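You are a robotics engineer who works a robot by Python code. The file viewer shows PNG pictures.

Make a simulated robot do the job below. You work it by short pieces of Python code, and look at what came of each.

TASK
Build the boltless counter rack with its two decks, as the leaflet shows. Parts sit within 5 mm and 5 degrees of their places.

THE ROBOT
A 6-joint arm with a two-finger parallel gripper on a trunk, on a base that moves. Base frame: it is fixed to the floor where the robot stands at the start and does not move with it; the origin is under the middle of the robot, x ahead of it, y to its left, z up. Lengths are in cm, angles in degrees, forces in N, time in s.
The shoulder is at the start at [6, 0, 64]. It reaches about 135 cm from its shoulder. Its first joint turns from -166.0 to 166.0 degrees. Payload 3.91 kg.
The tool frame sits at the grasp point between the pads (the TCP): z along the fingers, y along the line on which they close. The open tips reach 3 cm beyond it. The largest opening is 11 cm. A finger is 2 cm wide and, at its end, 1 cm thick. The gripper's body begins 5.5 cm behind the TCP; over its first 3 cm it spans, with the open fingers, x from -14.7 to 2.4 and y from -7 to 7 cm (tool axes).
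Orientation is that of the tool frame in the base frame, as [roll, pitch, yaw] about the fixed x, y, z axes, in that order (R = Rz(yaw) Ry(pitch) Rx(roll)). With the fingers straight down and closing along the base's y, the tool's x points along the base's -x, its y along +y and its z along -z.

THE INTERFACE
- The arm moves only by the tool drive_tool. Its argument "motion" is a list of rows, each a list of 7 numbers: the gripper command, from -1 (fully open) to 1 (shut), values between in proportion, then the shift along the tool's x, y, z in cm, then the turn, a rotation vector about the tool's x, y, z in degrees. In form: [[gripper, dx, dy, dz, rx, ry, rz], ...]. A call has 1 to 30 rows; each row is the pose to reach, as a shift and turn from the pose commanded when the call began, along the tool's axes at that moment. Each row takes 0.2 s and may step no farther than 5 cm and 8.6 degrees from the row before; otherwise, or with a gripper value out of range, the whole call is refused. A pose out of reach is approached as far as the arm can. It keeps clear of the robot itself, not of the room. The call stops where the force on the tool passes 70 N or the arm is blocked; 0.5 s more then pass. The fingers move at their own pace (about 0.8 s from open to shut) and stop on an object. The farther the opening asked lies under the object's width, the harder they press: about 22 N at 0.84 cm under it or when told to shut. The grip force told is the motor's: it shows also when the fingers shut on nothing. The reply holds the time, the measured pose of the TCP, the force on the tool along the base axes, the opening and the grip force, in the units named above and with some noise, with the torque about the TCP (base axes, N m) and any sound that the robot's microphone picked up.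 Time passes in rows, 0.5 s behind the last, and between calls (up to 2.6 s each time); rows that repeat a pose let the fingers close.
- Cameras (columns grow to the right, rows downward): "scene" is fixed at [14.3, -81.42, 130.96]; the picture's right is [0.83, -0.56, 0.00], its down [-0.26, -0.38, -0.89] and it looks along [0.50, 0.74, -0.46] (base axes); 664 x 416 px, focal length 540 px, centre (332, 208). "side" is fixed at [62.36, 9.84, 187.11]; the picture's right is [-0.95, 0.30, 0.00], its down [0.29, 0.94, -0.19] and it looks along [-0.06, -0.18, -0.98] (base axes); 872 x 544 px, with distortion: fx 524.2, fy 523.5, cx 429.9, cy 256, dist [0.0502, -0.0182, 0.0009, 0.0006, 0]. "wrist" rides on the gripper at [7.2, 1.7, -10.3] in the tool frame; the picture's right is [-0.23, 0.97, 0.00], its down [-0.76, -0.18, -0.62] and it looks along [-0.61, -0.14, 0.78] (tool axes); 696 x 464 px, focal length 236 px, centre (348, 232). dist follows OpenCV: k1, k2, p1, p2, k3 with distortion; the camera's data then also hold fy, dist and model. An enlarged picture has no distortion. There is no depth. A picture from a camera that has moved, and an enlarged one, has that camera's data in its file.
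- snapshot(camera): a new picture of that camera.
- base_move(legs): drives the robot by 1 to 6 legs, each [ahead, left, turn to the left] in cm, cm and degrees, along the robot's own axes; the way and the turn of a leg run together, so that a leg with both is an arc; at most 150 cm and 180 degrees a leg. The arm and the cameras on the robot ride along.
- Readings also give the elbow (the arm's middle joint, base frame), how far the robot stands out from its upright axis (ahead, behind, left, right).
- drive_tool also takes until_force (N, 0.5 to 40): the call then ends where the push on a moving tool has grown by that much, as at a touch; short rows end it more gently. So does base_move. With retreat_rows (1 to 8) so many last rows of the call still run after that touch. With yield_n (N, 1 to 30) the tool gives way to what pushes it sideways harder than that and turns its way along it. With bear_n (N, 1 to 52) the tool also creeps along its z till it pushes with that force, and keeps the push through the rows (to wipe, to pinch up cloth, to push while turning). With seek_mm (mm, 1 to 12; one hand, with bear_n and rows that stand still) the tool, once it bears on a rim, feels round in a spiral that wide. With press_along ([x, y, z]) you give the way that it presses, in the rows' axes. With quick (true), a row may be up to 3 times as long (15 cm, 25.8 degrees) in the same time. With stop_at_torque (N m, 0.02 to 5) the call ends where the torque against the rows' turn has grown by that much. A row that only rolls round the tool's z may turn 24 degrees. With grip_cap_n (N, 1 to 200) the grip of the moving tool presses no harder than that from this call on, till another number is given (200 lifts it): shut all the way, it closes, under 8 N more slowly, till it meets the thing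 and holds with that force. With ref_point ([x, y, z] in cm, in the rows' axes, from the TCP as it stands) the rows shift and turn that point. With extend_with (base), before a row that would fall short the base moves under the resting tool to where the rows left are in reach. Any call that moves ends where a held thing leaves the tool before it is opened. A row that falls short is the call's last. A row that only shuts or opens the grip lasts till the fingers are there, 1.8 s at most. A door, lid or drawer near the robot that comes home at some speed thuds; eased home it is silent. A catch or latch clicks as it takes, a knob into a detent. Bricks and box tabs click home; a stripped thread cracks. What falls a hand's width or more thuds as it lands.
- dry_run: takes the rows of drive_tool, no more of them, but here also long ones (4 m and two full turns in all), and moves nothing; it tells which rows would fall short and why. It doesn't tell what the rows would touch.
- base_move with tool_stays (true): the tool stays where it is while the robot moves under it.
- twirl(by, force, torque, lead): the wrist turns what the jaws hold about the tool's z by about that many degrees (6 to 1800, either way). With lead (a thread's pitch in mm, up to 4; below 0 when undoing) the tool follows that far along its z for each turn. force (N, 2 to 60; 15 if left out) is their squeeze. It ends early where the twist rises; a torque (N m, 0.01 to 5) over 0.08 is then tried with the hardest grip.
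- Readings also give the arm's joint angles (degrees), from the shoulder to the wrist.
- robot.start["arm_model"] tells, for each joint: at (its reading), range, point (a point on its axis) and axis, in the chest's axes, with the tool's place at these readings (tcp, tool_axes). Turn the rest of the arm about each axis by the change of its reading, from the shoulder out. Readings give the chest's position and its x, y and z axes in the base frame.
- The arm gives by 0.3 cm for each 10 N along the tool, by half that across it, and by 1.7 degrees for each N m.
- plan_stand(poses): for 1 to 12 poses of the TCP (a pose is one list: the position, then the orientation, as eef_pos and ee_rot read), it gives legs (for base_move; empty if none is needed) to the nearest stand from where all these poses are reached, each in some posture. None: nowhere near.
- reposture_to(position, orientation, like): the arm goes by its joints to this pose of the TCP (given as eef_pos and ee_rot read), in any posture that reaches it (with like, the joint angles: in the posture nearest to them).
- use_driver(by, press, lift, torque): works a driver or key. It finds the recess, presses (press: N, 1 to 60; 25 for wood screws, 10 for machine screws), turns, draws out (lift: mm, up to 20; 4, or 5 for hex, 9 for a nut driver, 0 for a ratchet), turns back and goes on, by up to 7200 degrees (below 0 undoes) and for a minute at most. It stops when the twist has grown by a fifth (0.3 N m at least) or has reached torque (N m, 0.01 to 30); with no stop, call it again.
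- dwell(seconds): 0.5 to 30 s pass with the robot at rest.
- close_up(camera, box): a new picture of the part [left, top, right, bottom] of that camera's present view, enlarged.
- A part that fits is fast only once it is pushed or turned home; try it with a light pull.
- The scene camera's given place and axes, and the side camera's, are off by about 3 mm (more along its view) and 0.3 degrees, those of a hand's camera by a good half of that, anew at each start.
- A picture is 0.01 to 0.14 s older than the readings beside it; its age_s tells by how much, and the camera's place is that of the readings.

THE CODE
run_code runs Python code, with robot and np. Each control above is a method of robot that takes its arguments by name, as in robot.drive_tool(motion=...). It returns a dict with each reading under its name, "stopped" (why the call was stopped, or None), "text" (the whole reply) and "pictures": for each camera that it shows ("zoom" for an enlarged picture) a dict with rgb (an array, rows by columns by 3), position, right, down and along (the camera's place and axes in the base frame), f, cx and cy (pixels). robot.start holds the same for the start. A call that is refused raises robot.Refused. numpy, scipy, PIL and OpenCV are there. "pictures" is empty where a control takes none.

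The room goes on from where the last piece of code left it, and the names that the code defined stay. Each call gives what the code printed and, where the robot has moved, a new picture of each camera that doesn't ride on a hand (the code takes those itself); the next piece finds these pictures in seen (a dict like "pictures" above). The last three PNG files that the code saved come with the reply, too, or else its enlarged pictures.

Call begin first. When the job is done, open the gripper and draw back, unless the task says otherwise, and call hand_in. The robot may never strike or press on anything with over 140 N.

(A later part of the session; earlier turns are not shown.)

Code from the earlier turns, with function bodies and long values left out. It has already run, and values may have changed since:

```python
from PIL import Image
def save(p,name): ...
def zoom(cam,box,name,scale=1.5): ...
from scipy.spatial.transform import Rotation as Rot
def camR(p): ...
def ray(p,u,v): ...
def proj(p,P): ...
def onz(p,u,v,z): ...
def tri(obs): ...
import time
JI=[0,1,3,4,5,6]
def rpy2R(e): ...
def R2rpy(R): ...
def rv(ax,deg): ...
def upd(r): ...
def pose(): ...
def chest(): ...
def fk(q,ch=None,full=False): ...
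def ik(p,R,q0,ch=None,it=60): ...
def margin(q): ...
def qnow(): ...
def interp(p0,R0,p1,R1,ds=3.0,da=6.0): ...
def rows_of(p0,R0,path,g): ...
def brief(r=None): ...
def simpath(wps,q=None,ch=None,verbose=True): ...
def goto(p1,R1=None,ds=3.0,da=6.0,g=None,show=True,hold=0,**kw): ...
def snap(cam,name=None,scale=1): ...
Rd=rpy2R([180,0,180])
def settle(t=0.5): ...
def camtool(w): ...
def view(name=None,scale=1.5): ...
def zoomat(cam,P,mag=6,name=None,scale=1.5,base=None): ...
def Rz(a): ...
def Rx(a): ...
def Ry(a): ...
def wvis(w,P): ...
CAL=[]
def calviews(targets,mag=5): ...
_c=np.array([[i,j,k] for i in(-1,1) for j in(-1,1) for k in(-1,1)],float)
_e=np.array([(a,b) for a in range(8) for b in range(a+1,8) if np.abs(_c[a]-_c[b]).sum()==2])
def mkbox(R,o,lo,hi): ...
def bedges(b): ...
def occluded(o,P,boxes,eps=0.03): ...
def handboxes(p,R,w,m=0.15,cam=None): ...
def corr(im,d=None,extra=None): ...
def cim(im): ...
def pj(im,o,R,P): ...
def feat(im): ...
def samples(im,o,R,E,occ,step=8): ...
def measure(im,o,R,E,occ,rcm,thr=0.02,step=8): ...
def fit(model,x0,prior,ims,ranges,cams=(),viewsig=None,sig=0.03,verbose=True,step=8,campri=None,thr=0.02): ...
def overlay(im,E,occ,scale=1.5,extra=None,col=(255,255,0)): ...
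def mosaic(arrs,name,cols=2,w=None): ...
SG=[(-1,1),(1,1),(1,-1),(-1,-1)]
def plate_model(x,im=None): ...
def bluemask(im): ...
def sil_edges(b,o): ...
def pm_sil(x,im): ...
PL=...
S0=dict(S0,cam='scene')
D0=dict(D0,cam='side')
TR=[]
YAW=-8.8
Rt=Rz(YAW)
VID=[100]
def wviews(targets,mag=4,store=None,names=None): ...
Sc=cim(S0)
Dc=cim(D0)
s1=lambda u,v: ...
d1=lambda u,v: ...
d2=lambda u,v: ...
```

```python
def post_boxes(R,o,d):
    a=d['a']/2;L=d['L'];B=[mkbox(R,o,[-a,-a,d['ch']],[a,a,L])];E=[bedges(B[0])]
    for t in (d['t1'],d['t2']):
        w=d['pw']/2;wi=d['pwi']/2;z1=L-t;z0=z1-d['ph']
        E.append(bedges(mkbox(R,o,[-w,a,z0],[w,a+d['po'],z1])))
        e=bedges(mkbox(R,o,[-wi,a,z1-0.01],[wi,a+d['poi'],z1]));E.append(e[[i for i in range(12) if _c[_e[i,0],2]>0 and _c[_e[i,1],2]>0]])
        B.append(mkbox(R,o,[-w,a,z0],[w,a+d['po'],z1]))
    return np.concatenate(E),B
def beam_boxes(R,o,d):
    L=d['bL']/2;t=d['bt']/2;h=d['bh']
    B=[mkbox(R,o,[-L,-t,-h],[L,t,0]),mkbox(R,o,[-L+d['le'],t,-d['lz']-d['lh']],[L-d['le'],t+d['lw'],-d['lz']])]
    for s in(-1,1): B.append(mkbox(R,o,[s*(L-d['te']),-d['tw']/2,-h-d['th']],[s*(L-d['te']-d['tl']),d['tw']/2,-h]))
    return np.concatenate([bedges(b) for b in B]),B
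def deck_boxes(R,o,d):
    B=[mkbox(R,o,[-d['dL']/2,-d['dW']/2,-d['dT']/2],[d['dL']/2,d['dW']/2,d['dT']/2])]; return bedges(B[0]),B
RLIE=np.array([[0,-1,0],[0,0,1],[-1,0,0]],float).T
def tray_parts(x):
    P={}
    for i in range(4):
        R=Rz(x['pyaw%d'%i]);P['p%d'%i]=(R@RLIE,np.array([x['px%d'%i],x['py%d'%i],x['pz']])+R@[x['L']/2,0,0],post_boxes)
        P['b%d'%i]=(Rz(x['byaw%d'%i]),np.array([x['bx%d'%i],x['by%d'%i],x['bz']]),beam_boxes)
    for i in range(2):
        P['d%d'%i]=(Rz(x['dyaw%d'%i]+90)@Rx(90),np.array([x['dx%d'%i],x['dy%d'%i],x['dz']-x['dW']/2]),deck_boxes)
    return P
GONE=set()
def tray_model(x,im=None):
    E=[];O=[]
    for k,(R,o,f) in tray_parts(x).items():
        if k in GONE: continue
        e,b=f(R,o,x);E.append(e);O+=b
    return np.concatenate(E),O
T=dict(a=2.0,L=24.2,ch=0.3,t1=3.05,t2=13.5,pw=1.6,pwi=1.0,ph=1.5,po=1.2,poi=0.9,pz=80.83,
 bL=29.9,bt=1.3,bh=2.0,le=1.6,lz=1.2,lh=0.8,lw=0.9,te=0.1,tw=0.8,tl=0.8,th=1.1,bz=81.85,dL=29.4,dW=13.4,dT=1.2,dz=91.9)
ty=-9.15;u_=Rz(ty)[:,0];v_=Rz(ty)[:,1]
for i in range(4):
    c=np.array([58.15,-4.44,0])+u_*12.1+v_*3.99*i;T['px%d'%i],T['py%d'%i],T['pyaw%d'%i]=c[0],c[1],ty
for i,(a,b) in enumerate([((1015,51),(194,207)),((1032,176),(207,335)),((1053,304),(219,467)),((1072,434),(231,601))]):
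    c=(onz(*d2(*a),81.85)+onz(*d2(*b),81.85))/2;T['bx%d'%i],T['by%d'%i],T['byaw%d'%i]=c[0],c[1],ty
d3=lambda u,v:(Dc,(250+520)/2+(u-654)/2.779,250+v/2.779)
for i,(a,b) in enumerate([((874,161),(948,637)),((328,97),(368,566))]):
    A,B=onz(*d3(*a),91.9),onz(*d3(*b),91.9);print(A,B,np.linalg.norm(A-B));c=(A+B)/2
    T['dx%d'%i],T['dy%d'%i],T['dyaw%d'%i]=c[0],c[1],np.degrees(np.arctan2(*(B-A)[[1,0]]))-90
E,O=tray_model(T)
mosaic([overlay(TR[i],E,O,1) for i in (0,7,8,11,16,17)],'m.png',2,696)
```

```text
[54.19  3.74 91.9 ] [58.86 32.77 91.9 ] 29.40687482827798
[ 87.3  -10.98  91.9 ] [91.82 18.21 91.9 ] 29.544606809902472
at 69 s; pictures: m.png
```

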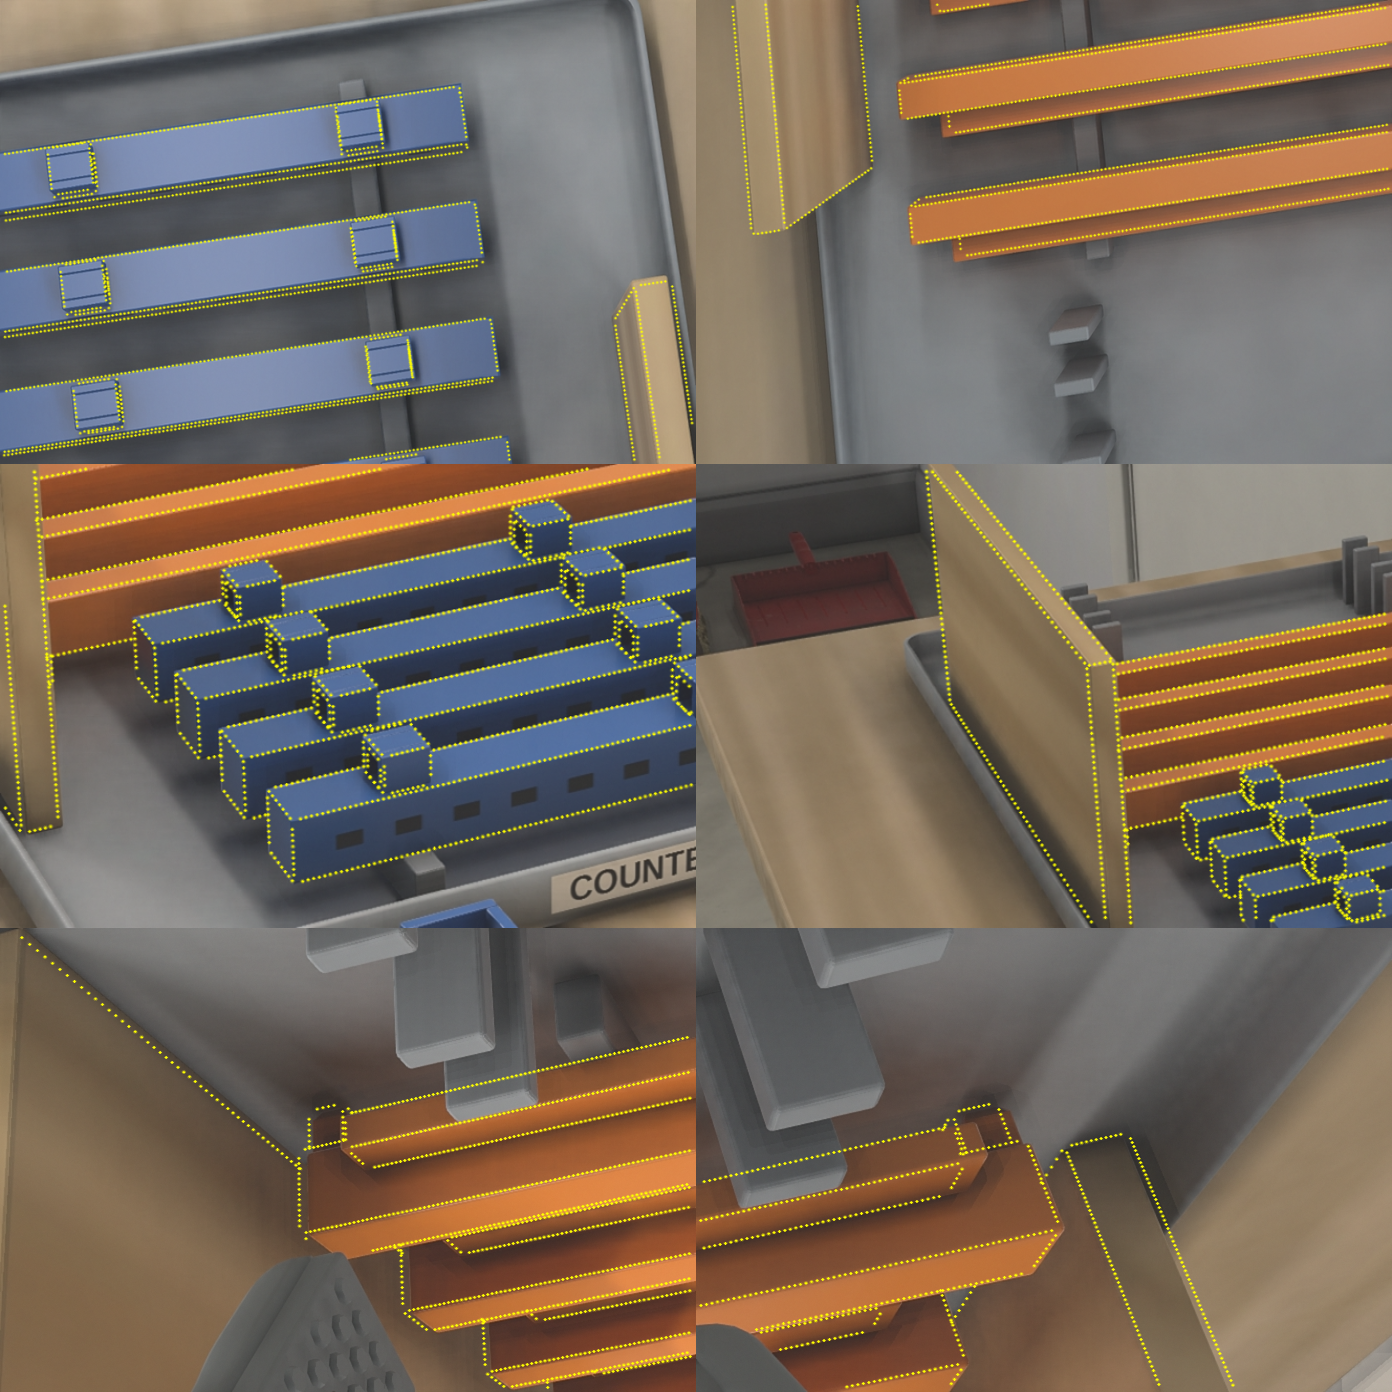

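```python
goto([72,24,103],Rt@Rz(-90)@Rd,show=False)
goto([74,4,101],Rt@Rz(-60)@Rd,show=False); wviews([[61,0,82],[72,0,82],[82,-3,82],[86,6,82]],4,TR)
goto([76,3,100],Rt@Rd,show=False); wviews([[62,2,82],[72,0,82],[82,-3,82],[87,8,82],[87,17,82]],4,TR)
goto([60,0,101],Rt@Rd@Ry(-10),show=False); wviews([[60,-2,82],[61,6,82],[72,0,82],[54,4,90]],5,TR,['z1.png',None,None,None])
goto([66,-6,101],Rt@Rz(70)@Rd,show=False); wviews([[60,-2,82],[72,-5,82],[81,-8,82],[55,5,88]],4,TR,[None,None,'z2.png',None])
def both(x,im=None):
    a,b=plate_model(x);c,d=tray_model(x);return np.concatenate([a,c]),b+d
pri={k:0.3 for k in T if k not in('ch',)}
for k in T:
    if 'yaw' in k: pri[k]=1
pp={k:1 for k in T if k[:2] in('px','py','pz','bx','by','bz','dx','dy','dz') or 'yaw' in k}
t=time.time()
T=fit(tray_model,T,pp,TR,[0.3,0.2],step=14,verbose=False)
T=fit(tray_model,T,pri,TR,[0.25,0.18,0.12],step=14,viewsig=[.04]*3+[.03]*3)
print(time.time()-t)
E,O=tray_model(T)
mosaic([overlay(TR[i],E,O,1,fit.vv.get(('wrist',TR[i]['vid']))) for i in (0,7,8,-8,16,17)],'m.png',2,696)
```

```text
n 16562 of 16886 med 0.01 a=2.02(0.00) L=24.30(0.01) t1=3.03(0.01) t2=13.58(0.01) pw=1.46(0.01) pwi=0.85(0.04) ph=1.59(0.01) po=1.14(0.01) poi=0.88(0.03) pz=80.87(0.00) bL=29.99(0.02) bt=1.42(0.00) bh=1.86(0.02) le=1.34(0.02) lz=1.21(0.01) lh=0.71(0.02) lw=1.01(0.00) te=-0.03(0.05) tw=0.78(0.10) tl=0.89(0.19) th=1.07(0.08) bz=81.85(0.00) dL=29.48(0.01) dW=13.40(0.02) dT=1.16(0.01) dz=91.90(0.01) px0=70.06(0.01) py0=-6.45(0.00) pyaw0=-9.13(0.03) px1=70.70(0.01) py1=-2.49(0.00) pyaw1=-9.14(0.02) px2=71.33(0.01) py2=1.48(0.00) pyaw2=-9.14(0.02) px3=71.97(0.01) py3=5.45(0.00) pyaw3=-9.15(0.02) bx0=72.52(0.01) by0=9.44(0.00) byaw0=-9.17(0.02) bx1=73.23(0.02) by1=13.89(0.00) byaw1=-9.13(0.03) bx2=73.94(0.01) by2=18.35(0.00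) byaw2=-9.13(0.02) bx3=74.66(0.01) by3=22.81(0.00) byaw3=-9.11(0.02) dx0=56.60(0.00) dy0=18.10(0.01) dyaw0=-9.07(0.02) dx1=89.43(0.01) dy1=3.59(0.01) dyaw1=-9.13(0.03)
13.35372805595398
at 83 s; pictures: scene, side, z1.png, z2.png, m.png
```

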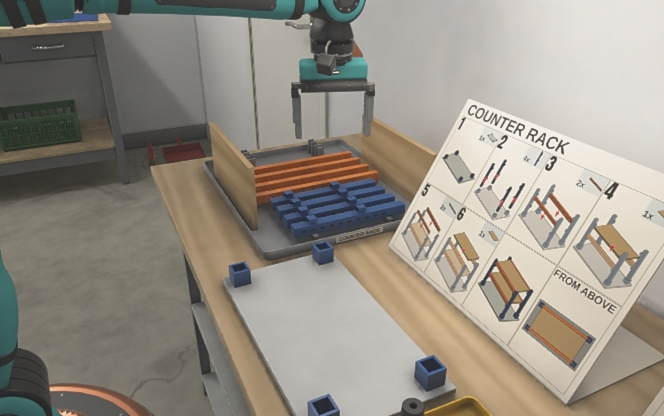

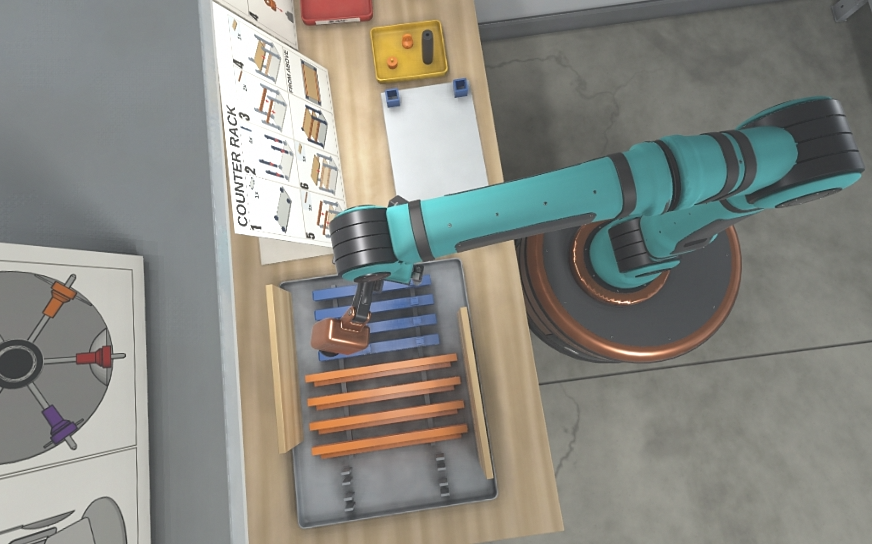

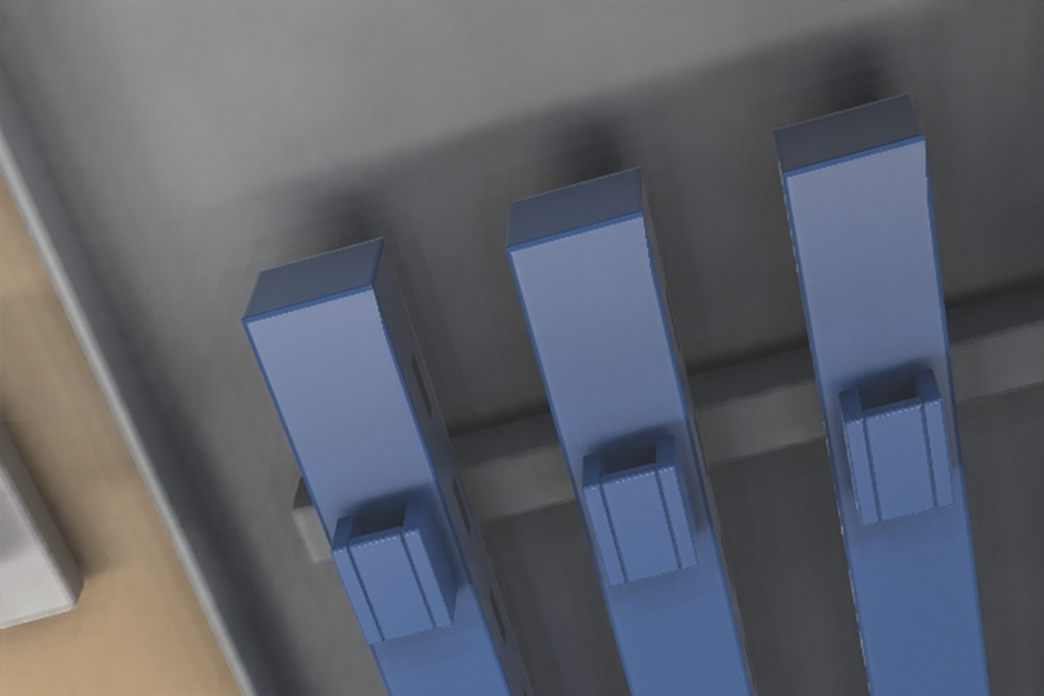

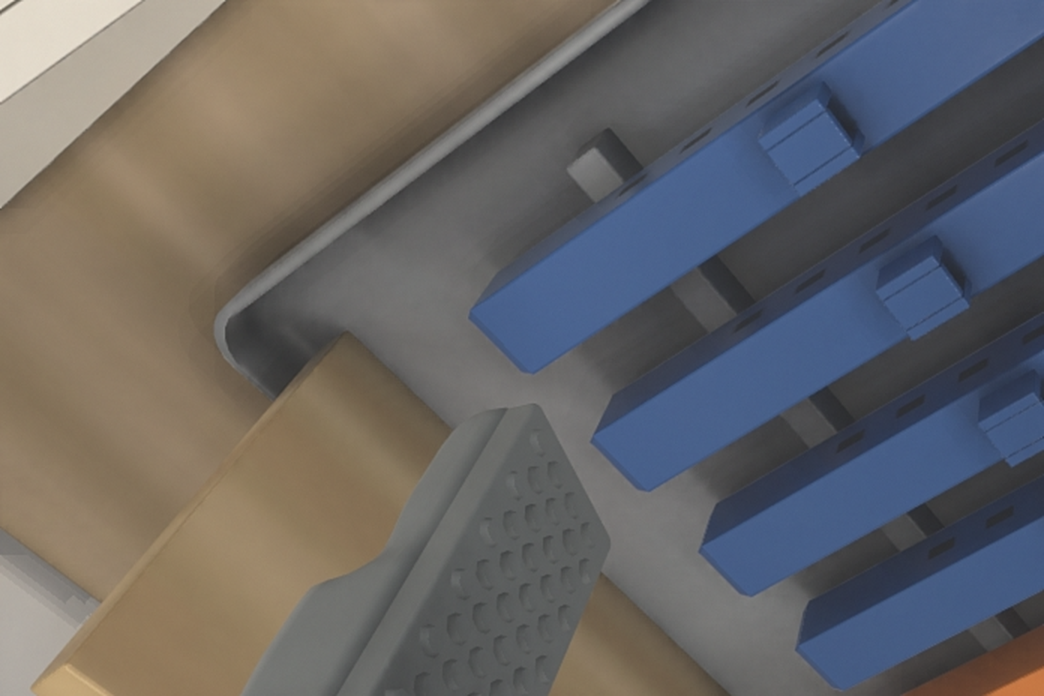

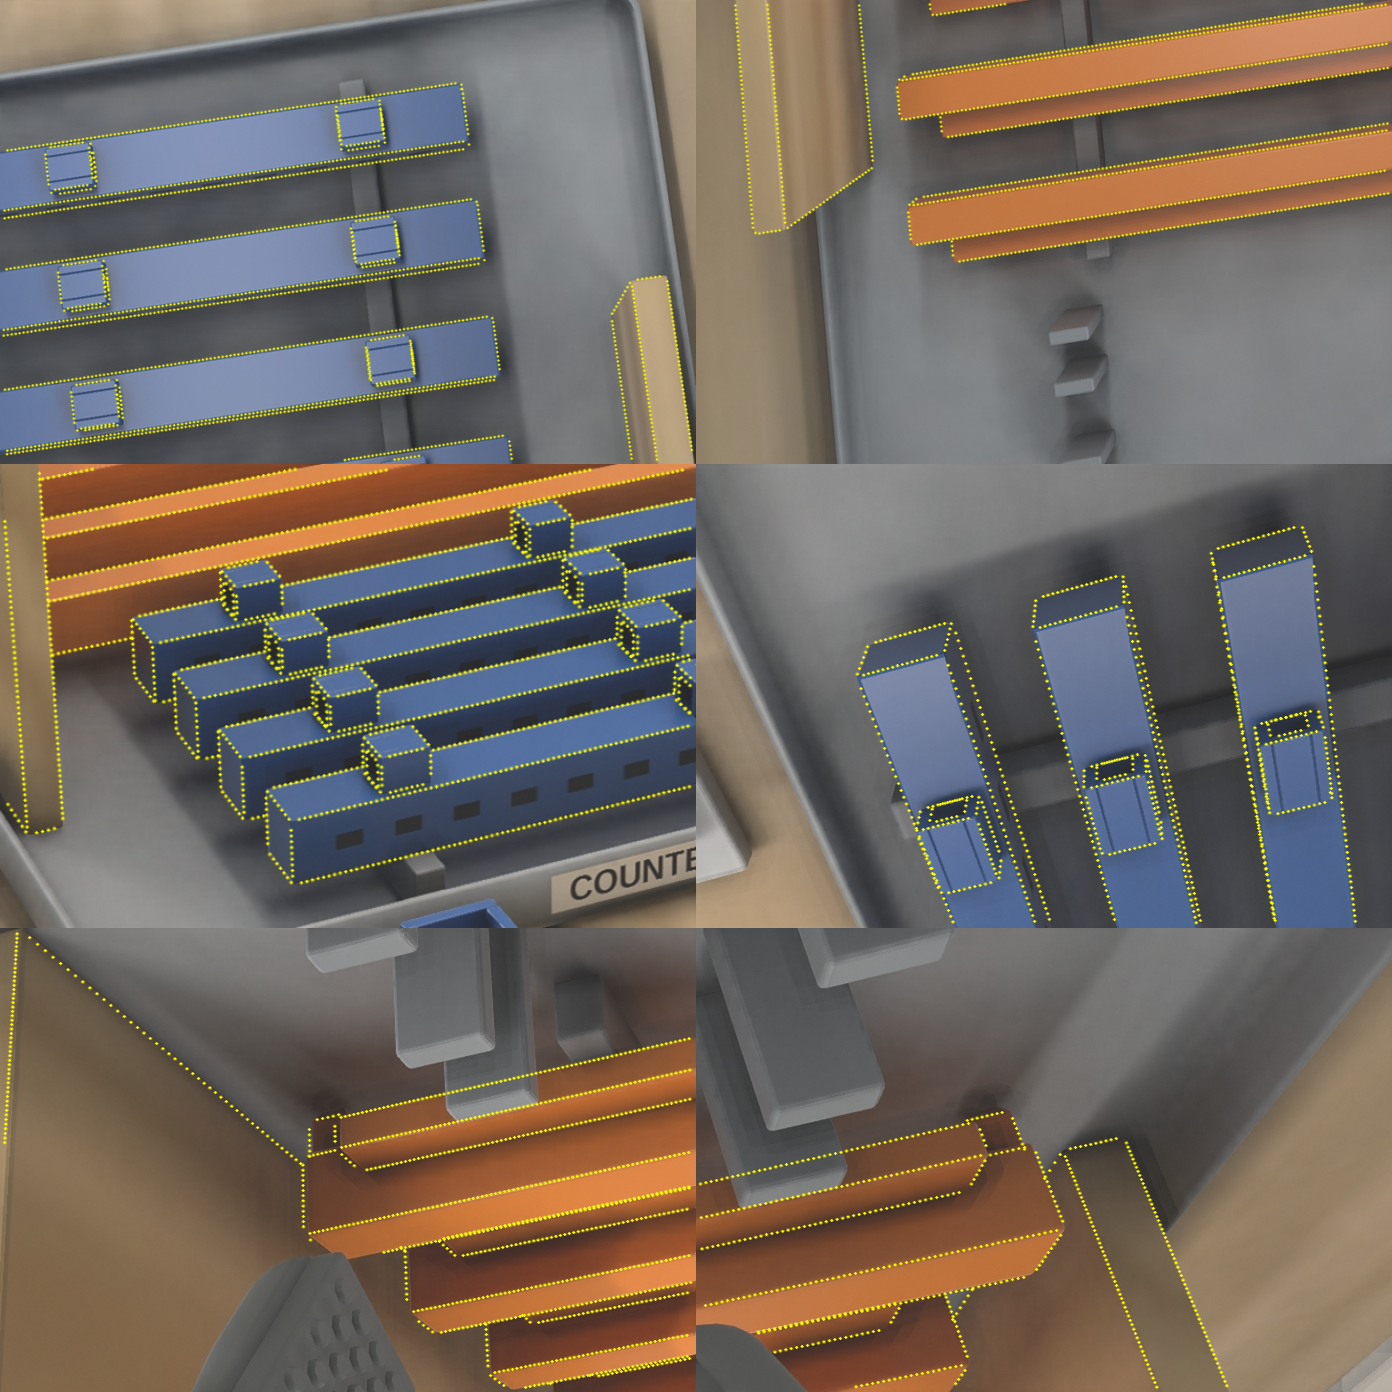

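```python
X=dict(T);X.update(PL)
pri2=dict(pri);pri2.update(dict(x=2,y=2,z=2,yaw=2,Lx=1,Ly=1,so=.3,si=.3,hs=.3))
t=time.time()
X=fit(both,X,pri2,TR+CAL,[0.15,0.1],step=16,viewsig=[.04]*3+[.025]*3,cams=('scene','side','wrist'))
print(time.time()-t)
vv=np.array(list(fit.vv.values()));print(vv.std(0))
T={k:X[k] for k in T};PL={k:X[k] for k in PL}
# given camera pose in the tool frame, from the eef readings
A=[];seen_v=set()
for im in TR+CAL:
    if im['cam']=='wrist' and im['vid'] not in seen_v:
        seen_v.add(im['vid']);p,R=im['pose'];o,Rc=corr(im,None,fit.vv[('wrist',im['vid'])]);o2,Rc2=corr(im)
        pf,Rf=fk(im['q'])
        A.append(np.r_[R.T@(o-p),np.degrees(Rot.from_matrix(R.T@Rc).as_rotvec()),R.T@(o2-p),np.degrees(Rot.from_matrix(R.T@Rc2).as_rotvec()),Rf.T@(o-pf)])
A=np.array(A);print(A.mean(0));print(A.std(0))
p,R=pose()
f1=zoomat('wrist',p+R@[0,5.5,0.5],3,'z1.png');f2=zoomat('wrist',p+R@[0,-5.5,0.5],4,'z2.png')
```

```text
n 14585 of 17087 med 0.01 a=2.02(0.00) L=24.28(0.02) t1=3.04(0.01) t2=13.56(0.01) pw=1.44(0.01) pwi=0.85(0.04) ph=1.58(0.01) po=1.14(0.01) poi=0.88(0.04) pz=80.92(0.05) bL=29.95(0.03) bt=1.43(0.00) bh=1.84(0.03) le=1.34(0.02) lz=1.22(0.01) lh=0.71(0.02) lw=1.00(0.00) te=-0.08(0.03) tw=0.72(0.10) tl=0.89(0.30) th=1.12(0.08) bz=81.89(0.05) dL=29.46(0.02) dW=13.38(0.02) dT=1.15(0.01) dz=91.95(0.05) px0=70.05(0.02) py0=-6.48(0.02) pyaw0=-9.18(0.05) px1=70.70(0.02) py1=-2.53(0.02) pyaw1=-9.19(0.04) px2=71.34(0.02) py2=1.43(0.02) pyaw2=-9.20(0.04) px3=71.98(0.02) py3=5.39(0.02) pyaw3=-9.20(0.04) bx0=72.51(0.02) by0=9.38(0.02) byaw0=-9.21(0.04) bx1=73.23(0.03) by1=13.82(0.02) byaw1=-9.17(0.04) bx2=73.95(0.03) by2=18.27(0.02) byaw2=-9.18(0.04) bx3=74.66(0.03) by3=22.72(0.03) byaw3=-9.17(0.04) dx0=56.63(0.02) dy0=18.04(0.02) dyaw0=-9.12(0.04) dx1=89.39(0.02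) dy1=3.53(0.03) dyaw1=-9.19(0.05) x=48.92(0.02) y=-28.58(0.02) z=82.11(0.05) yaw=-8.27(0.03) Lx=15.05(0.01) Ly=32.11(0.02) so=2.85(0.01) si=2.08(0.01) hs=2.74(0.01)
scene [ 0.05 -0.26  0.3  -0.16  0.11  0.12]
side [-0.23  0.25 -0.49  0.09 -0.05 -0.08]
wrist [ 0.04  0.19 -0.49  0.11 -0.09 -0.13]
8.469649314880371
[0.04 0.04 0.03 0.01 0.01 0.01]
[  7.36   1.81 -10.87 -27.22 -34.51  98.72   7.36   1.81 -10.87 -27.22 -34.51  98.72   7.36   1.98 -10.62]
[0.09 0.08 0.07 0.05 0.08 0.07 0.1  0.08 0.07 0.06 0.08 0.08 0.35 0.17 0.11]
at 83 s; pictures: z1.png, z2.png
```

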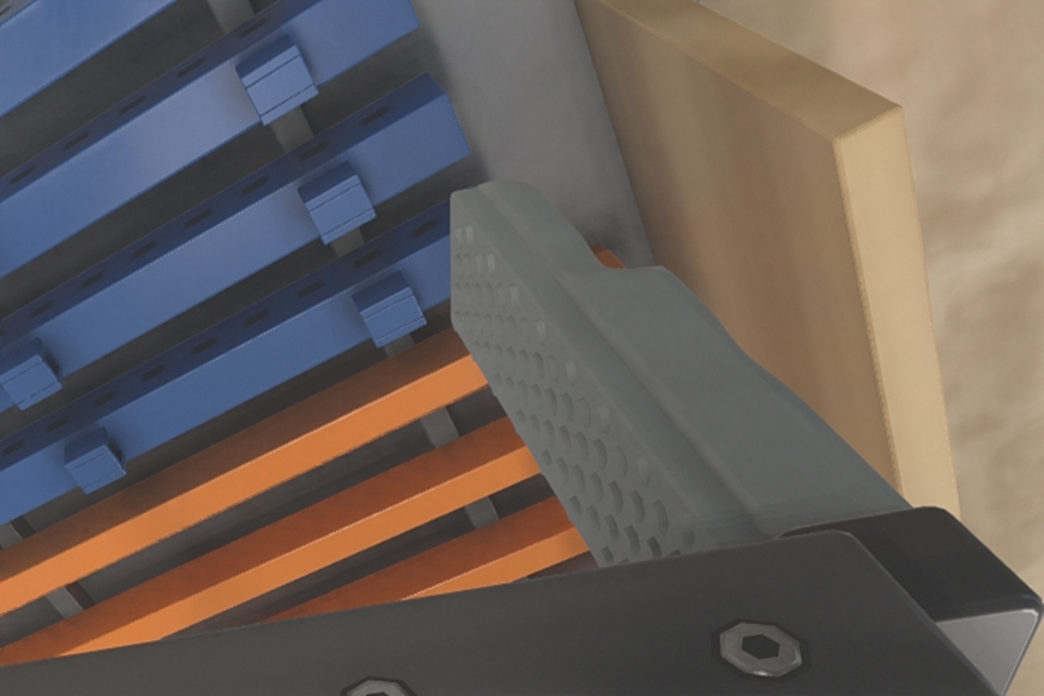

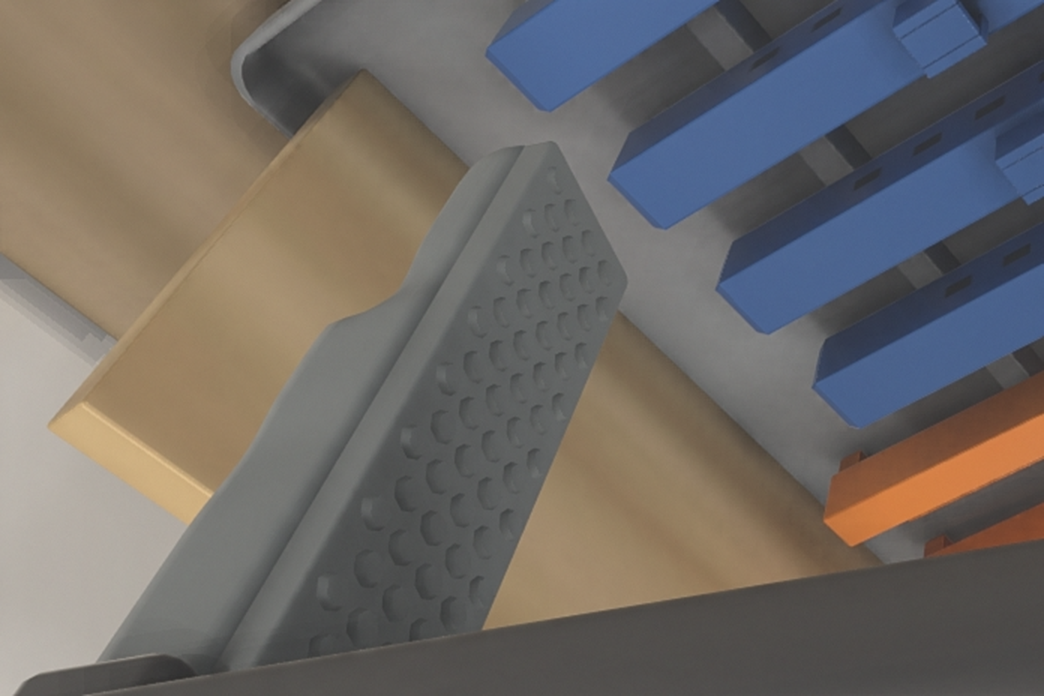

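```python
CT=A.mean(0)[:3];CR=Rot.from_rotvec(np.radians(A.mean(0)[3:6])).as_matrix()
def tool_ray(im,u,v):
    d=CR@np.array([(u-im['cx'])/im['f'],(v-im['cy'])/im['f'],1]);return CT,d
def tool_on(im,u,v,ax,val):
    o,d=tool_ray(im,u,v);return o+d*(val-o[ax])/d[ax]
for uv in [(450,191),(452,326),(602,566),(690,520)]: print(tool_on(f1,uv[0]/1.5,uv[1]/1.5,1,5.505))
for uv in [(555,139),(629,281),(484,628),(265,655)]: print(tool_on(f2,uv[0]/1.5,uv[1]/1.5,1,-5.505))
for uv in [(488,181),(560,200),(596,270),(665,267),(750,356),(900,508)]: print('side',tool_on(f1,uv[0]/1.5,uv[1]/1.5,0,1.0))
for uv in [(520,146),(470,170),(395,295),(330,323),(215,495),(100,660)]: print('side',tool_on(f2,uv[0]/1.5,uv[1]/1.5,0,1.0))
```

```text
[1.22 5.5  2.32]
[-0.71  5.5   2.25]
[-0.61  5.5  -2.89]
[ 1.11  5.51 -4.27]
[ 1.04 -5.5   2.66]
[-0.91 -5.5   2.64]
[-0.94 -5.5  -2.58]
[ 1.   -5.5  -4.44]
side [1.   6.14 2.85]
side [1.   6.71 1.88]
side [1.   6.43 0.04]
side [ 1.    7.06 -0.19]
side [ 1.    7.01 -2.08]
side [ 1.    6.99 -4.4 ]
side [ 1.   -5.97  2.75]
side [ 1.   -6.45  2.42]
side [ 1.   -6.39  0.1 ]
side [ 1.   -6.96 -0.17]
side [ 1.   -6.93 -2.51]
side [ 1.   -6.96 -4.21]
at 83 s; pictures: none, as the robot has not moved
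```

```python
lib3=r'''
def hand_geo(w):
    I=np.eye(3);z=np.zeros(3)
    G={'body':mkbox(I,z,[-2.5,-5.6,-10.6],[2.5,5.6,-5.5]),'back':mkbox(I,z,[-4.3,-2,-10.6],[-2.4,2,-6.3]),
       'flange':mkbox(I,z,[-3.8,-3.8,-17],[3.8,3.8,-10.5]),'copper':mkbox(I,z,[-14.8,-3.3,-14.5],[-7.3,3.3,-5.5]),
       'bracket':mkbox(I,z,[-9,-1.8,-16],[-3,1.8,-11]),'cam':mkbox(I,z,[5.6,0,-13.6],[9.6,3.8,-9]),'camarm':mkbox(I,z,[3,0,-14.5],[8,3,-10.5])}
    for s in(-1,1):
        G['tip%d'%s]=mkbox(I,z,[-1,s*w/2,0],[1,s*(w/2+1),2.9]);G['fin%d'%s]=mkbox(I,z,[-1.1,s*w/2,-5.5],[1.1,s*(w/2+1.55),0])
    return G
def boxpts(b,d=1.0):
    R,c,h=b;g=[np.linspace(-x,x,max(2,int(np.ceil(2*x/d))+1)) for x in h]
    P=np.stack(np.meshgrid(*g,indexing='ij'),-1).reshape(-1,3);P=P[(np.abs(np.abs(P)-h)<1e-6).any(1)]
    return c+P@R.T
def sdist(P,b):
    R,c,h=b;q=np.abs((P-c)@R)-h;return np.linalg.norm(np.maximum(q,0),axis=1)+np.minimum(q.max(1),0)
def check(wps,env,w=3.0,held=None,q=None,ch=None,ignore=(),ds=2,da=4,top=4,p0=None):
    q=qnow() if q is None else np.array(q,float);p,R=pose() if p0 is None else p0
    HP={k:boxpts(b) for k,b in hand_geo(w).items()}
    if held: HP['held']=np.concatenate([boxpts(b,0.7) for b in held])
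    names=np.concatenate([[k]*len(v) for k,v in HP.items()]);HP=np.concatenate(list(HP.values()))
    for p1,R1 in wps:
        p1=np.array(p1,float);best={};mm=999;mj=0
        for pp,RR in interp(p,R,p1,R1,ds,da):
            q2,e=ik(pp,RR,q,ch);mj=max(mj,np.abs(q2-q).max());q=q2;mm=min(mm,margin(q) if e<0.1 else -999)
            pts,axs=fk(q,ch,True)[2:];P=pp+HP@RR.T;t=np.linspace(0,1,25)[:,None]
            arm=np.r_[pts[1]+(pts[2]-pts[1])*t,pts[2]+(pts[4]-pts[2])*t,pts[4]+axs[4]*np.array([[-2.5],[2.5]])]
            rad=np.r_[np.full(25,9.),np.linspace(8,5,25),5.5,5.5]
            for k,b in env.items():
                if k in ignore: continue
                d=sdist(P,b);i=d.argmin()
                if d[i]<best.get(k,(99,))[0]: best[k]=(round(float(d[i]),2),str(names[i]))
                d=sdist(arm,b)-rad;i=d.argmin()
                if d[i]<best.get(k,(99,))[0]: best[k]=(round(float(d[i]),2),'arm%d'%i)
        p,R=p1,R1
        print(' ',p1.round(1),'q',np.round(q[JI]).astype(int),'mg',round(mm),'st',round(mj,1),sorted([(v[0],k,v[1]) for k,v in best.items()])[:top])
    return q,(p,R)
'''
open('lib3.py','w').write(lib3);exec(lib3)
TY=-9.18;Rt=Rz(TY);U=Rt[:,0];V=Rt[:,1];Z=np.array([0,0,1.]);O0=np.zeros(3)
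def uv(p): return Rt.T@np.array(p,float)
Sc=cim(S0);Dc=cim(D0)
for n,a,b in [('leaf top L',(469,99),(234,235)),('leaf bot L',(390,246),(353,250)),('handle top',(413,407),(428,34)),('table corner',(151,165),(564,529))]:
    print(n,uv(tri([(Sc,*a),(Dc,*b)])[0]))
print(uv(onz(Dc,230,300,78.3)),uv(onz(Dc,458,260,80.2)),uv(onz(Dc,300,528,80.2)))
goto([52,-22,104],Rt@Rd,show=False);settle()
ims=[zoomat('scene',pose()[0]+[3,0,9],2.6),zoomat('side',pose()[0]+[3,0,9],4)]
p,R=pose();HB=[(R@b[0],p+R@b[1],b[2]) for b in hand_geo(11).values()]
out=[]
for im in ims:
    im2=dict(im);im2['pose']=(p+[0,0,500],R);out.append(overlay(im2,np.concatenate([bedges(b) for b in HB]),HB,1.5))
Image.fromarray(out[0]).save('z1.png');Image.fromarray(out[1]).save('z2.png')
```

```text
leaf top L [ 88.9   -3.59 104.56]
leaf bot L [73.55 -4.29 78.68]
handle top [ 51.46 -45.61  88.12]
table corner [39.65 55.18 78.6 ]
[99.78  2.68 78.3 ] [51.78  1.33 80.2 ] [88.82 47.61 80.2 ]
at 86 s; pictures: scene, side, z1.png, z2.png
```

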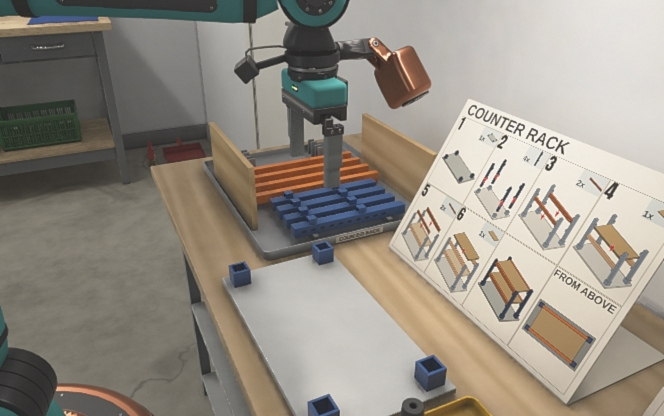

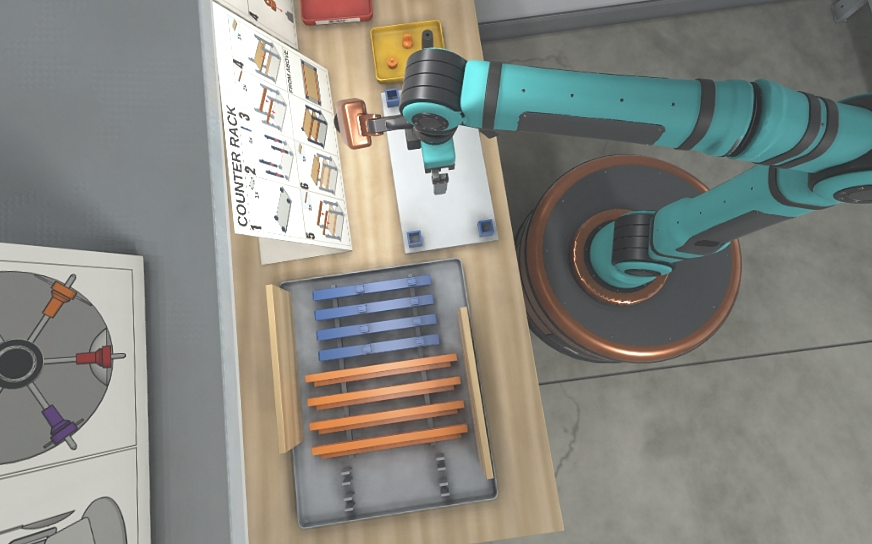

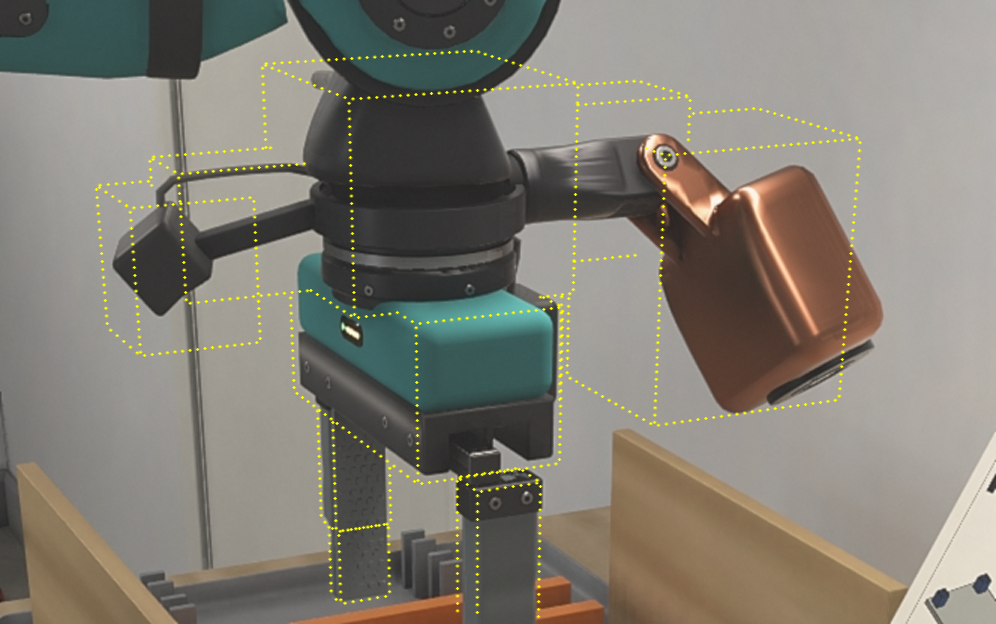

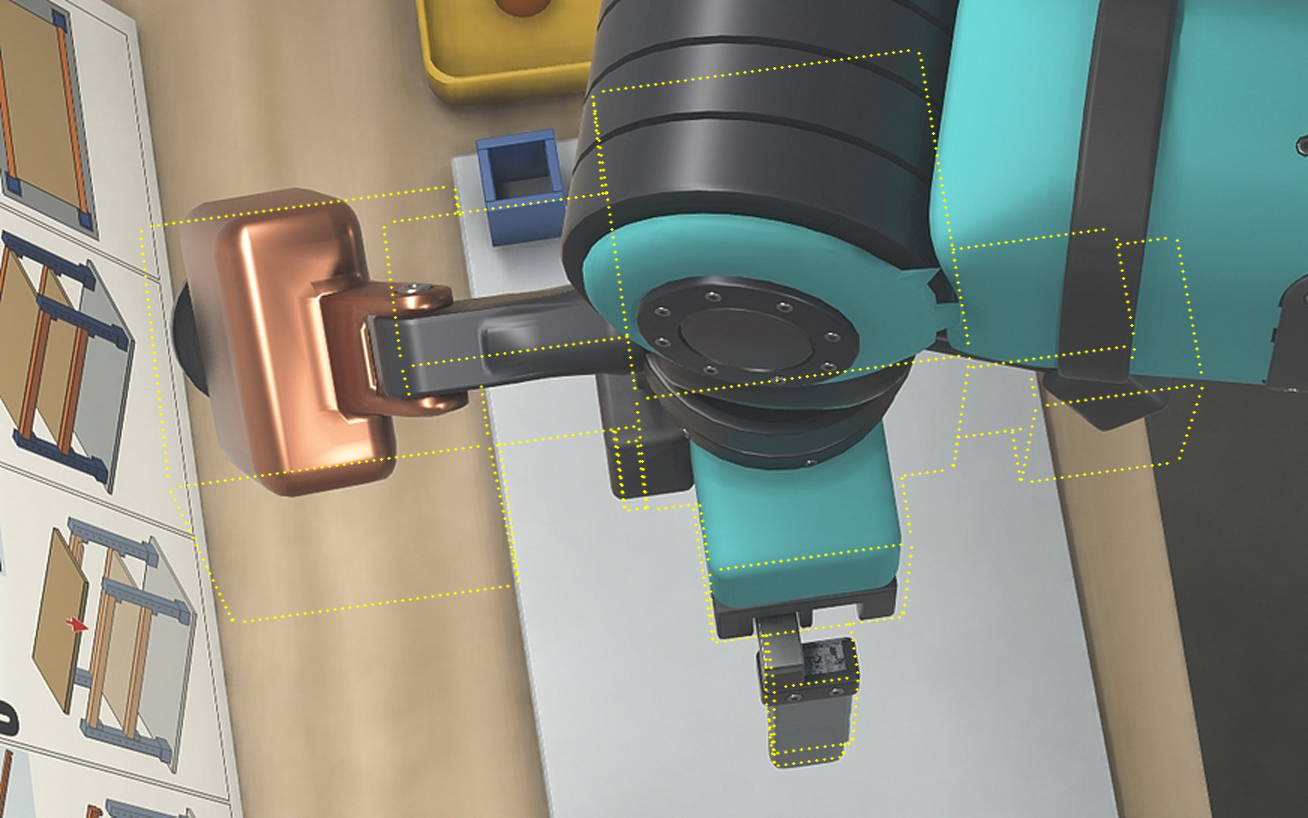

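```python
lib3=lib3.replace("[-14.8,-3.3,-14.5],[-7.3,3.3,-5.5]","[-14.8,-3.9,-14.5],[-7.3,3.9,-5.5]");exec(lib3)
def rackframe():
    return Rz(PL['yaw']),np.array([PL['x'],PL['y'],PL['z']-PL['hs']])
def sock_pose(i):
    Rr,o=rackframe();a,b=SG[i];return Rr@(Rz(180) if b>0 else np.eye(3)),o+Rr@[a*PL['Lx']/2,b*PL['Ly']/2,0]
PLACED={}
def mkenv(skip=()):
    Rr,o=rackframe()
    e={'table':mkbox(Rt,O0,[39,-120,74],[100,55.5,78.4]),'trayfloor':mkbox(Rt,O0,[51.5,1,78],[89.5,48,78.6]),
       'rimN':mkbox(Rt,O0,[51.3,1,78],[52,48,80.4]),'rimR':mkbox(Rt,O0,[51.3,0.8,78],[89.5,1.6,80.4]),'rimL':mkbox(Rt,O0,[51.3,47.3,78],[89.5,48.3,80.4]),'rimF':mkbox(Rt,O0,[88.5,1,78],[89.5,48,80.4]),
       'combs':mkbox(Rt,O0,[60,36,78],[81,45.5,82.8]),'wall':mkbox(Rt,O0,[100,-150,0],[120,150,250]),
       'leaf':mkbox(Rt@Ry(30.7),Rt@[73.2,-4,78.3],[0,-110,0],[3,0.6,31]),'leafbase':mkbox(Rt,O0,[73.2,-110,78],[95,-3.5,80]),
       'handle':mkbox(Rt,O0,[49.9,-47.2,78],[53,-44,88.5]),'plate':mkbox(Rr,o,[-9.8,-18.4,-1],[9.8,18.4,0])}
    for i in range(4): e['sock%d'%i]=mkbox(*sock_pose(i),[-1.43,-1.43,0],[1.43,1.43,2.75])
    for k,(R,o,f) in list(tray_parts(T).items())+list(PLACED.items()):
        if (k in GONE and (k not in PLACED or PLACED[k][1] is not o)) or k in skip: continue
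        for j,b in enumerate(f(R,o,T)[1]): e['%s.%d'%(k,j)]=b
    return e
AL=30.
def post_grasp(al=AL,h=12.3,back=1.3):
    a=np.radians(al);zt=np.array([0,-np.cos(a),-np.sin(a)]);xt=np.array([0,-np.sin(a),np.cos(a)])
    return np.array([0,0,h])-back*zt,np.stack([xt,np.cross(zt,xt),zt],1)
def held_boxes(f,gp,gR): return f(gR.T,-gR.T@gp,T)[1]
gp,gR=post_grasp()
q=None;p0=None
for k,si in (('p0',1),('p1',2),('p2',0),('p3',3)):
    R,o,f=tray_parts(T)[k];P=o+R@gp;Rg=R@gR;print(k,P)
    env=mkenv(skip=(k,))
    q,p0=check([(P+[0,0,22],Rg),(P,Rg)],env,w=3.0,q=q,p0=p0)
    Rs,os_=sock_pose(si);P2=os_+Rs@gp;R2=Rs@gR
    q,p0=check([(P+[0,0,24],Rg),(np.r_[(P[:2]+P2[:2])/2,120],interp(P,Rg,P,R2,da=1)[len(interp(P,Rg,P,R2,da=1))//2][1]),(np.r_[P2[:2],119],R2),(P2,R2)],env,w=2.0,q=q,p0=p0,held=held_boxes(post_boxes,gp,gR),ignore=('sock%d'%si,'plate'))
    GONE.add(k);PLACED[k]=(Rs,os_,post_boxes)
    q,p0=check([(P2-R2[:,2]*6,R2),(P2-R2[:,2]*6+[0,0,24],R2)],mkenv(),w=5,q=q,p0=p0)
GONE.clear();PLACED.clear()
```

```text
p0 [69.26 -6.36 82.05]
  [ 69.3  -6.4 104.1] q [  5  -6 103  -3  53   6] mg 31 st 2.9 [(14.56, 'leaf', 'tip-1'), (15.78, 'd0.0', 'cam'), (18.05, 'p1.2', 'tip1'), (18.41, 'd1.0', 'tip-1')]
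  [69.3 -6.4 82.1] q [  5  -1 121  -5  30   8] mg 26 st 2.2 [(-0.05, 'p1.0', 'fin1'), (0.44, 'trayfloor', 'tip-1'), (0.64, 'table', 'tip-1'), (0.67, 'rimR', 'tip-1')]
  [ 69.3  -6.4 106.1] q [  5  -6 101  -3  56   5] mg 27 st 2.2 [(1.0, 'p1.0', 'tip1'), (1.29, 'p1.2', 'tip1'), (1.34, 'rimR', 'tip-1'), (2.28, 'p1.1', 'held')]
  [ 63.9 -10.6 120. ] q [ 18   1  77  25 102  39] mg 13 st 3.4 [(8.77, 'leaf', 'held'), (13.47, 'd1.0', 'held'), (15.24, 'd0.0', 'held'), (18.24, 'wall', 'held')]
  [ 58.5 -14.9 119. ] q [ 33   0  88  58 112  78] mg 3 st 2.7 [(16.97, 'leaf', 'held'), (21.76, 'd0.0', 'held'), (22.29, 'table', 'arm7'), (22.45, 'wall', 'copper')]
  [ 58.5 -14.9  92.3] q [ 33   4 113  52  96  55] mg 4 st 2.2 [(1.28, 'table', 'held'), (4.01, 'rimR', 'held'), (4.35, 'trayfloor', 'held'), (8.27, 'rimN', 'held')]
  [ 57.8 -20.   95.3] q [ 37   5 108  50 101  55] mg 14 st 1.8 [(1.49, 'p0.0', 'tip-1'), (2.01, 'p0.2', 'tip-1'), (3.88, 'plate', 'copper'), (4.29, 'p0.1', 'body')]
  [ 57.8 -20.  119.3] q [ 37   2  86  57 116  76] mg -1 st 2.3 [(2.12, 'p0.1', 'tip-1'), (2.74, 'p0.0', 'tip-1'), (5.65, 'p0.2', 'tip-1'), (7.88, 'plate', 'copper')]
p1 [69.9  -2.4  82.05]
  [ 69.9  -2.4 104.1] q [  0  -6 102  -6  54  11] mg 0 st 3.4 [(5.31, 'p0.0', 'tip-1'), (8.61, 'p0.1', 'tip-1'), (14.1, 'leaf', 'copper'), (15.38, 'd0.0', 'cam')]
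  [69.9 -2.4 82.1] q [  0   0 121  -9  30  15] mg 26 st 2.2 [(-0.05, 'p2.0', 'fin1'), (0.44, 'trayfloor', 'tip-1'), (0.64, 'table', 'tip-1'), (0.65, 'd0.0', 'cam')]
  [ 69.9  -2.4 106.1] q [  0  -6 100  -5  56  11] mg 28 st 2.2 [(0.65, 'd0.0', 'cam'), (1.0, 'p2.0', 'tip1'), (1.29, 'p2.2', 'tip1'), (2.28, 'p2.1', 'held')]
  [ 62.1 -23.4 120. ] q [ 14   1  78 -24  95 -52] mg 20 st 4.2 [(6.57, 'p0.0', 'held'), (10.12, 'leaf', 'held'), (10.22, 'p0.1', 'held'), (13.48, 'd1.0', 'held')]
  [ 54.2 -44.4 119. ] q [  28   -2   91  -58   74 -101] mg 20 st 3.8 [(11.14, 'p0.0', 'copper'), (13.16, 'p0.1', 'copper'), (16.7, 'leaf', 'held'), (20.17, 'handle', 'held')]
  [ 54.2 -44.4  92.3] q [ 28   2 115 -69  61 -74] mg 32 st 2.2 [(1.28, 'table', 'held'), (4.38, 'p0.1', 'arm51'), (5.51, 'p0.0', 'arm51'), (8.69, 'handle', 'tip1')]
  [ 55.  -39.3  95.3] q [ 23  -1 115 -66  67 -75] mg 32 st 1.8 [(-0.01, 'p0.1', 'arm51'), (0.32, 'p0.0', 'arm51'), (1.49, 'p1.0', 'tip-1'), (2.01, 'p1.2', 'tip-1')]
  [ 55.  -39.3 119.3] q [ 23  -3  92 -59  78 -99] mg 34 st 2.3 [(0.59, 'p0.0', 'arm51'), (1.23, 'p0.1', 'arm51'), (2.12, 'p1.1', 'tip-1'), (2.74, 'p1.0', 'tip-1')]
p2 [70.54  1.56 82.05]
  [ 70.5   1.6 104.1] q [ -4  -5 101  -8  54  16] mg 24 st 4.5 [(4.16, 'p0.0', 'tip1'), (7.03, 'p0.1', 'tip1'), (13.61, 'p1.0', 'tip1'), (14.81, 'leaf', 'copper')]
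  [70.5  1.6 82.1] q [ -4   0 120 -13  31  22] mg 27 st 2.2 [(-0.05, 'p3.0', 'fin1'), (0.44, 'trayfloor', 'tip-1'), (0.64, 'table', 'tip-1'), (0.65, 'd0.0', 'cam')]
  [ 70.5   1.6 106.1] q [-4 -5 99 -8 56 16] mg 28 st 2.2 [(0.65, 'd0.0', 'cam'), (1.0, 'p3.0', 'tip1'), (1.29, 'p3.2', 'tip1'), (2.28, 'p3.1', 'held')]
  [ 57.1  -5.6 120. ] q [ 15  -6  85  25 101  41] mg 14 st 3.1 [(7.56, 'p0.0', 'held'), (11.07, 'p0.1', 'held'), (13.67, 'd1.0', 'held'), (13.72, 'd0.0', 'held')]
  [ 43.6 -12.7 119. ] q [ 40 -13 101  56 118  74] mg -3 st 2.5 [(4.66, 'p0.0', 'held'), (8.15, 'p0.1', 'held'), (17.27, 'p1.0', 'copper'), (17.93, 'p0.2', 'held')]
  [ 43.6 -12.7  92.3] q [ 41  -9 126  48 101  50] mg -2 st 2.1 [(1.28, 'table', 'held'), (6.74, 'rimR', 'held'), (6.87, 'rimN', 'held'), (7.1, 'trayfloor', 'held')]
  [ 42.9 -17.9  95.3] q [ 46  -7 121  46 106  49] mg 9 st 1.9 [(1.49, 'p2.0', 'tip-1'), (2.01, 'p2.2', 'tip-1'), (3.88, 'plate', 'copper'), (4.29, 'p2.1', 'body')]
  [ 42.9 -17.9 119.3] q [ 46 -10  98  55 123  71] mg -8 st 2.3 [(2.12, 'p2.1', 'tip-1'), (2.74, 'p2.0', 'tip-1'), (5.65, 'p2.2', 'tip-1'), (7.88, 'plate', 'copper')]
p3 [71.18  5.52 82.05]
  [ 71.2   5.5 104.1] q [ -8  -4 100 -10  55  21] mg -6 st 3.1 [(7.2, 'p0.0', 'tip-1'), (8.89, 'p2.0', 'tip-1'), (10.63, 'p0.1', 'tip-1'), (12.04, 'p2.1', 'tip-1')]
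  [71.2  5.5 82.1] q [ -8   1 119 -16  32  29] mg 28 st 2.1 [(0.26, 'b0.0', 'fin1'), (0.44, 'trayfloor', 'tip-1'), (0.64, 'table', 'tip-1'), (0.66, 'd0.0', 'cam')]
  [ 71.2   5.5 106.1] q [ -8  -4  98 -10  57  20] mg 29 st 2.1 [(0.66, 'd0.0', 'cam'), (1.31, 'b0.0', 'tip1'), (2.44, 'trayfloor', 'tip-1'), (2.64, 'table', 'tip-1')]
  [ 55.3 -18.4 120. ] q [ 11  -7  86 -25  97 -49] mg 18 st 4.7 [(6.97, 'p0.0', 'held'), (9.82, 'p0.1', 'held'), (13.33, 'p2.0', 'held'), (13.67, 'd1.0', 'held')]
  [ 39.3 -42.3 119. ] q [  34  -15  103  -57   69 -106] mg 18 st 4.3 [(6.47, 'p0.0', 'held'), (8.91, 'p0.1', 'held'), (10.64, 'p1.0', 'held'), (11.23, 'p2.0', 'copper')]
  [ 39.3 -42.3  92.3] q [ 34 -12 128 -71  56 -76] mg 19 st 2.5 [(1.28, 'table', 'held'), (4.36, 'p2.1', 'arm51'), (5.28, 'p2.0', 'arm46'), (6.83, 'handle', 'tip-1')]
  [ 40.1 -37.1  95.3] q [ 28 -15 128 -67  63 -78] mg 19 st 2.4 [(-0.04, 'p2.1', 'arm51'), (0.3, 'p2.0', 'arm51'), (1.49, 'p3.0', 'tip-1'), (2.01, 'p3.2', 'tip-1')]
  [ 40.1 -37.1 119.3] q [  28  -17  104  -58   75 -103] mg 21 st 2.4 [(0.57, 'p2.0', 'arm51'), (1.2, 'p2.1', 'arm51'), (2.12, 'p3.1', 'tip-1'), (2.74, 'p3.0', 'tip-1')]
at 86 s; pictures: none, as the robot has not moved
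```

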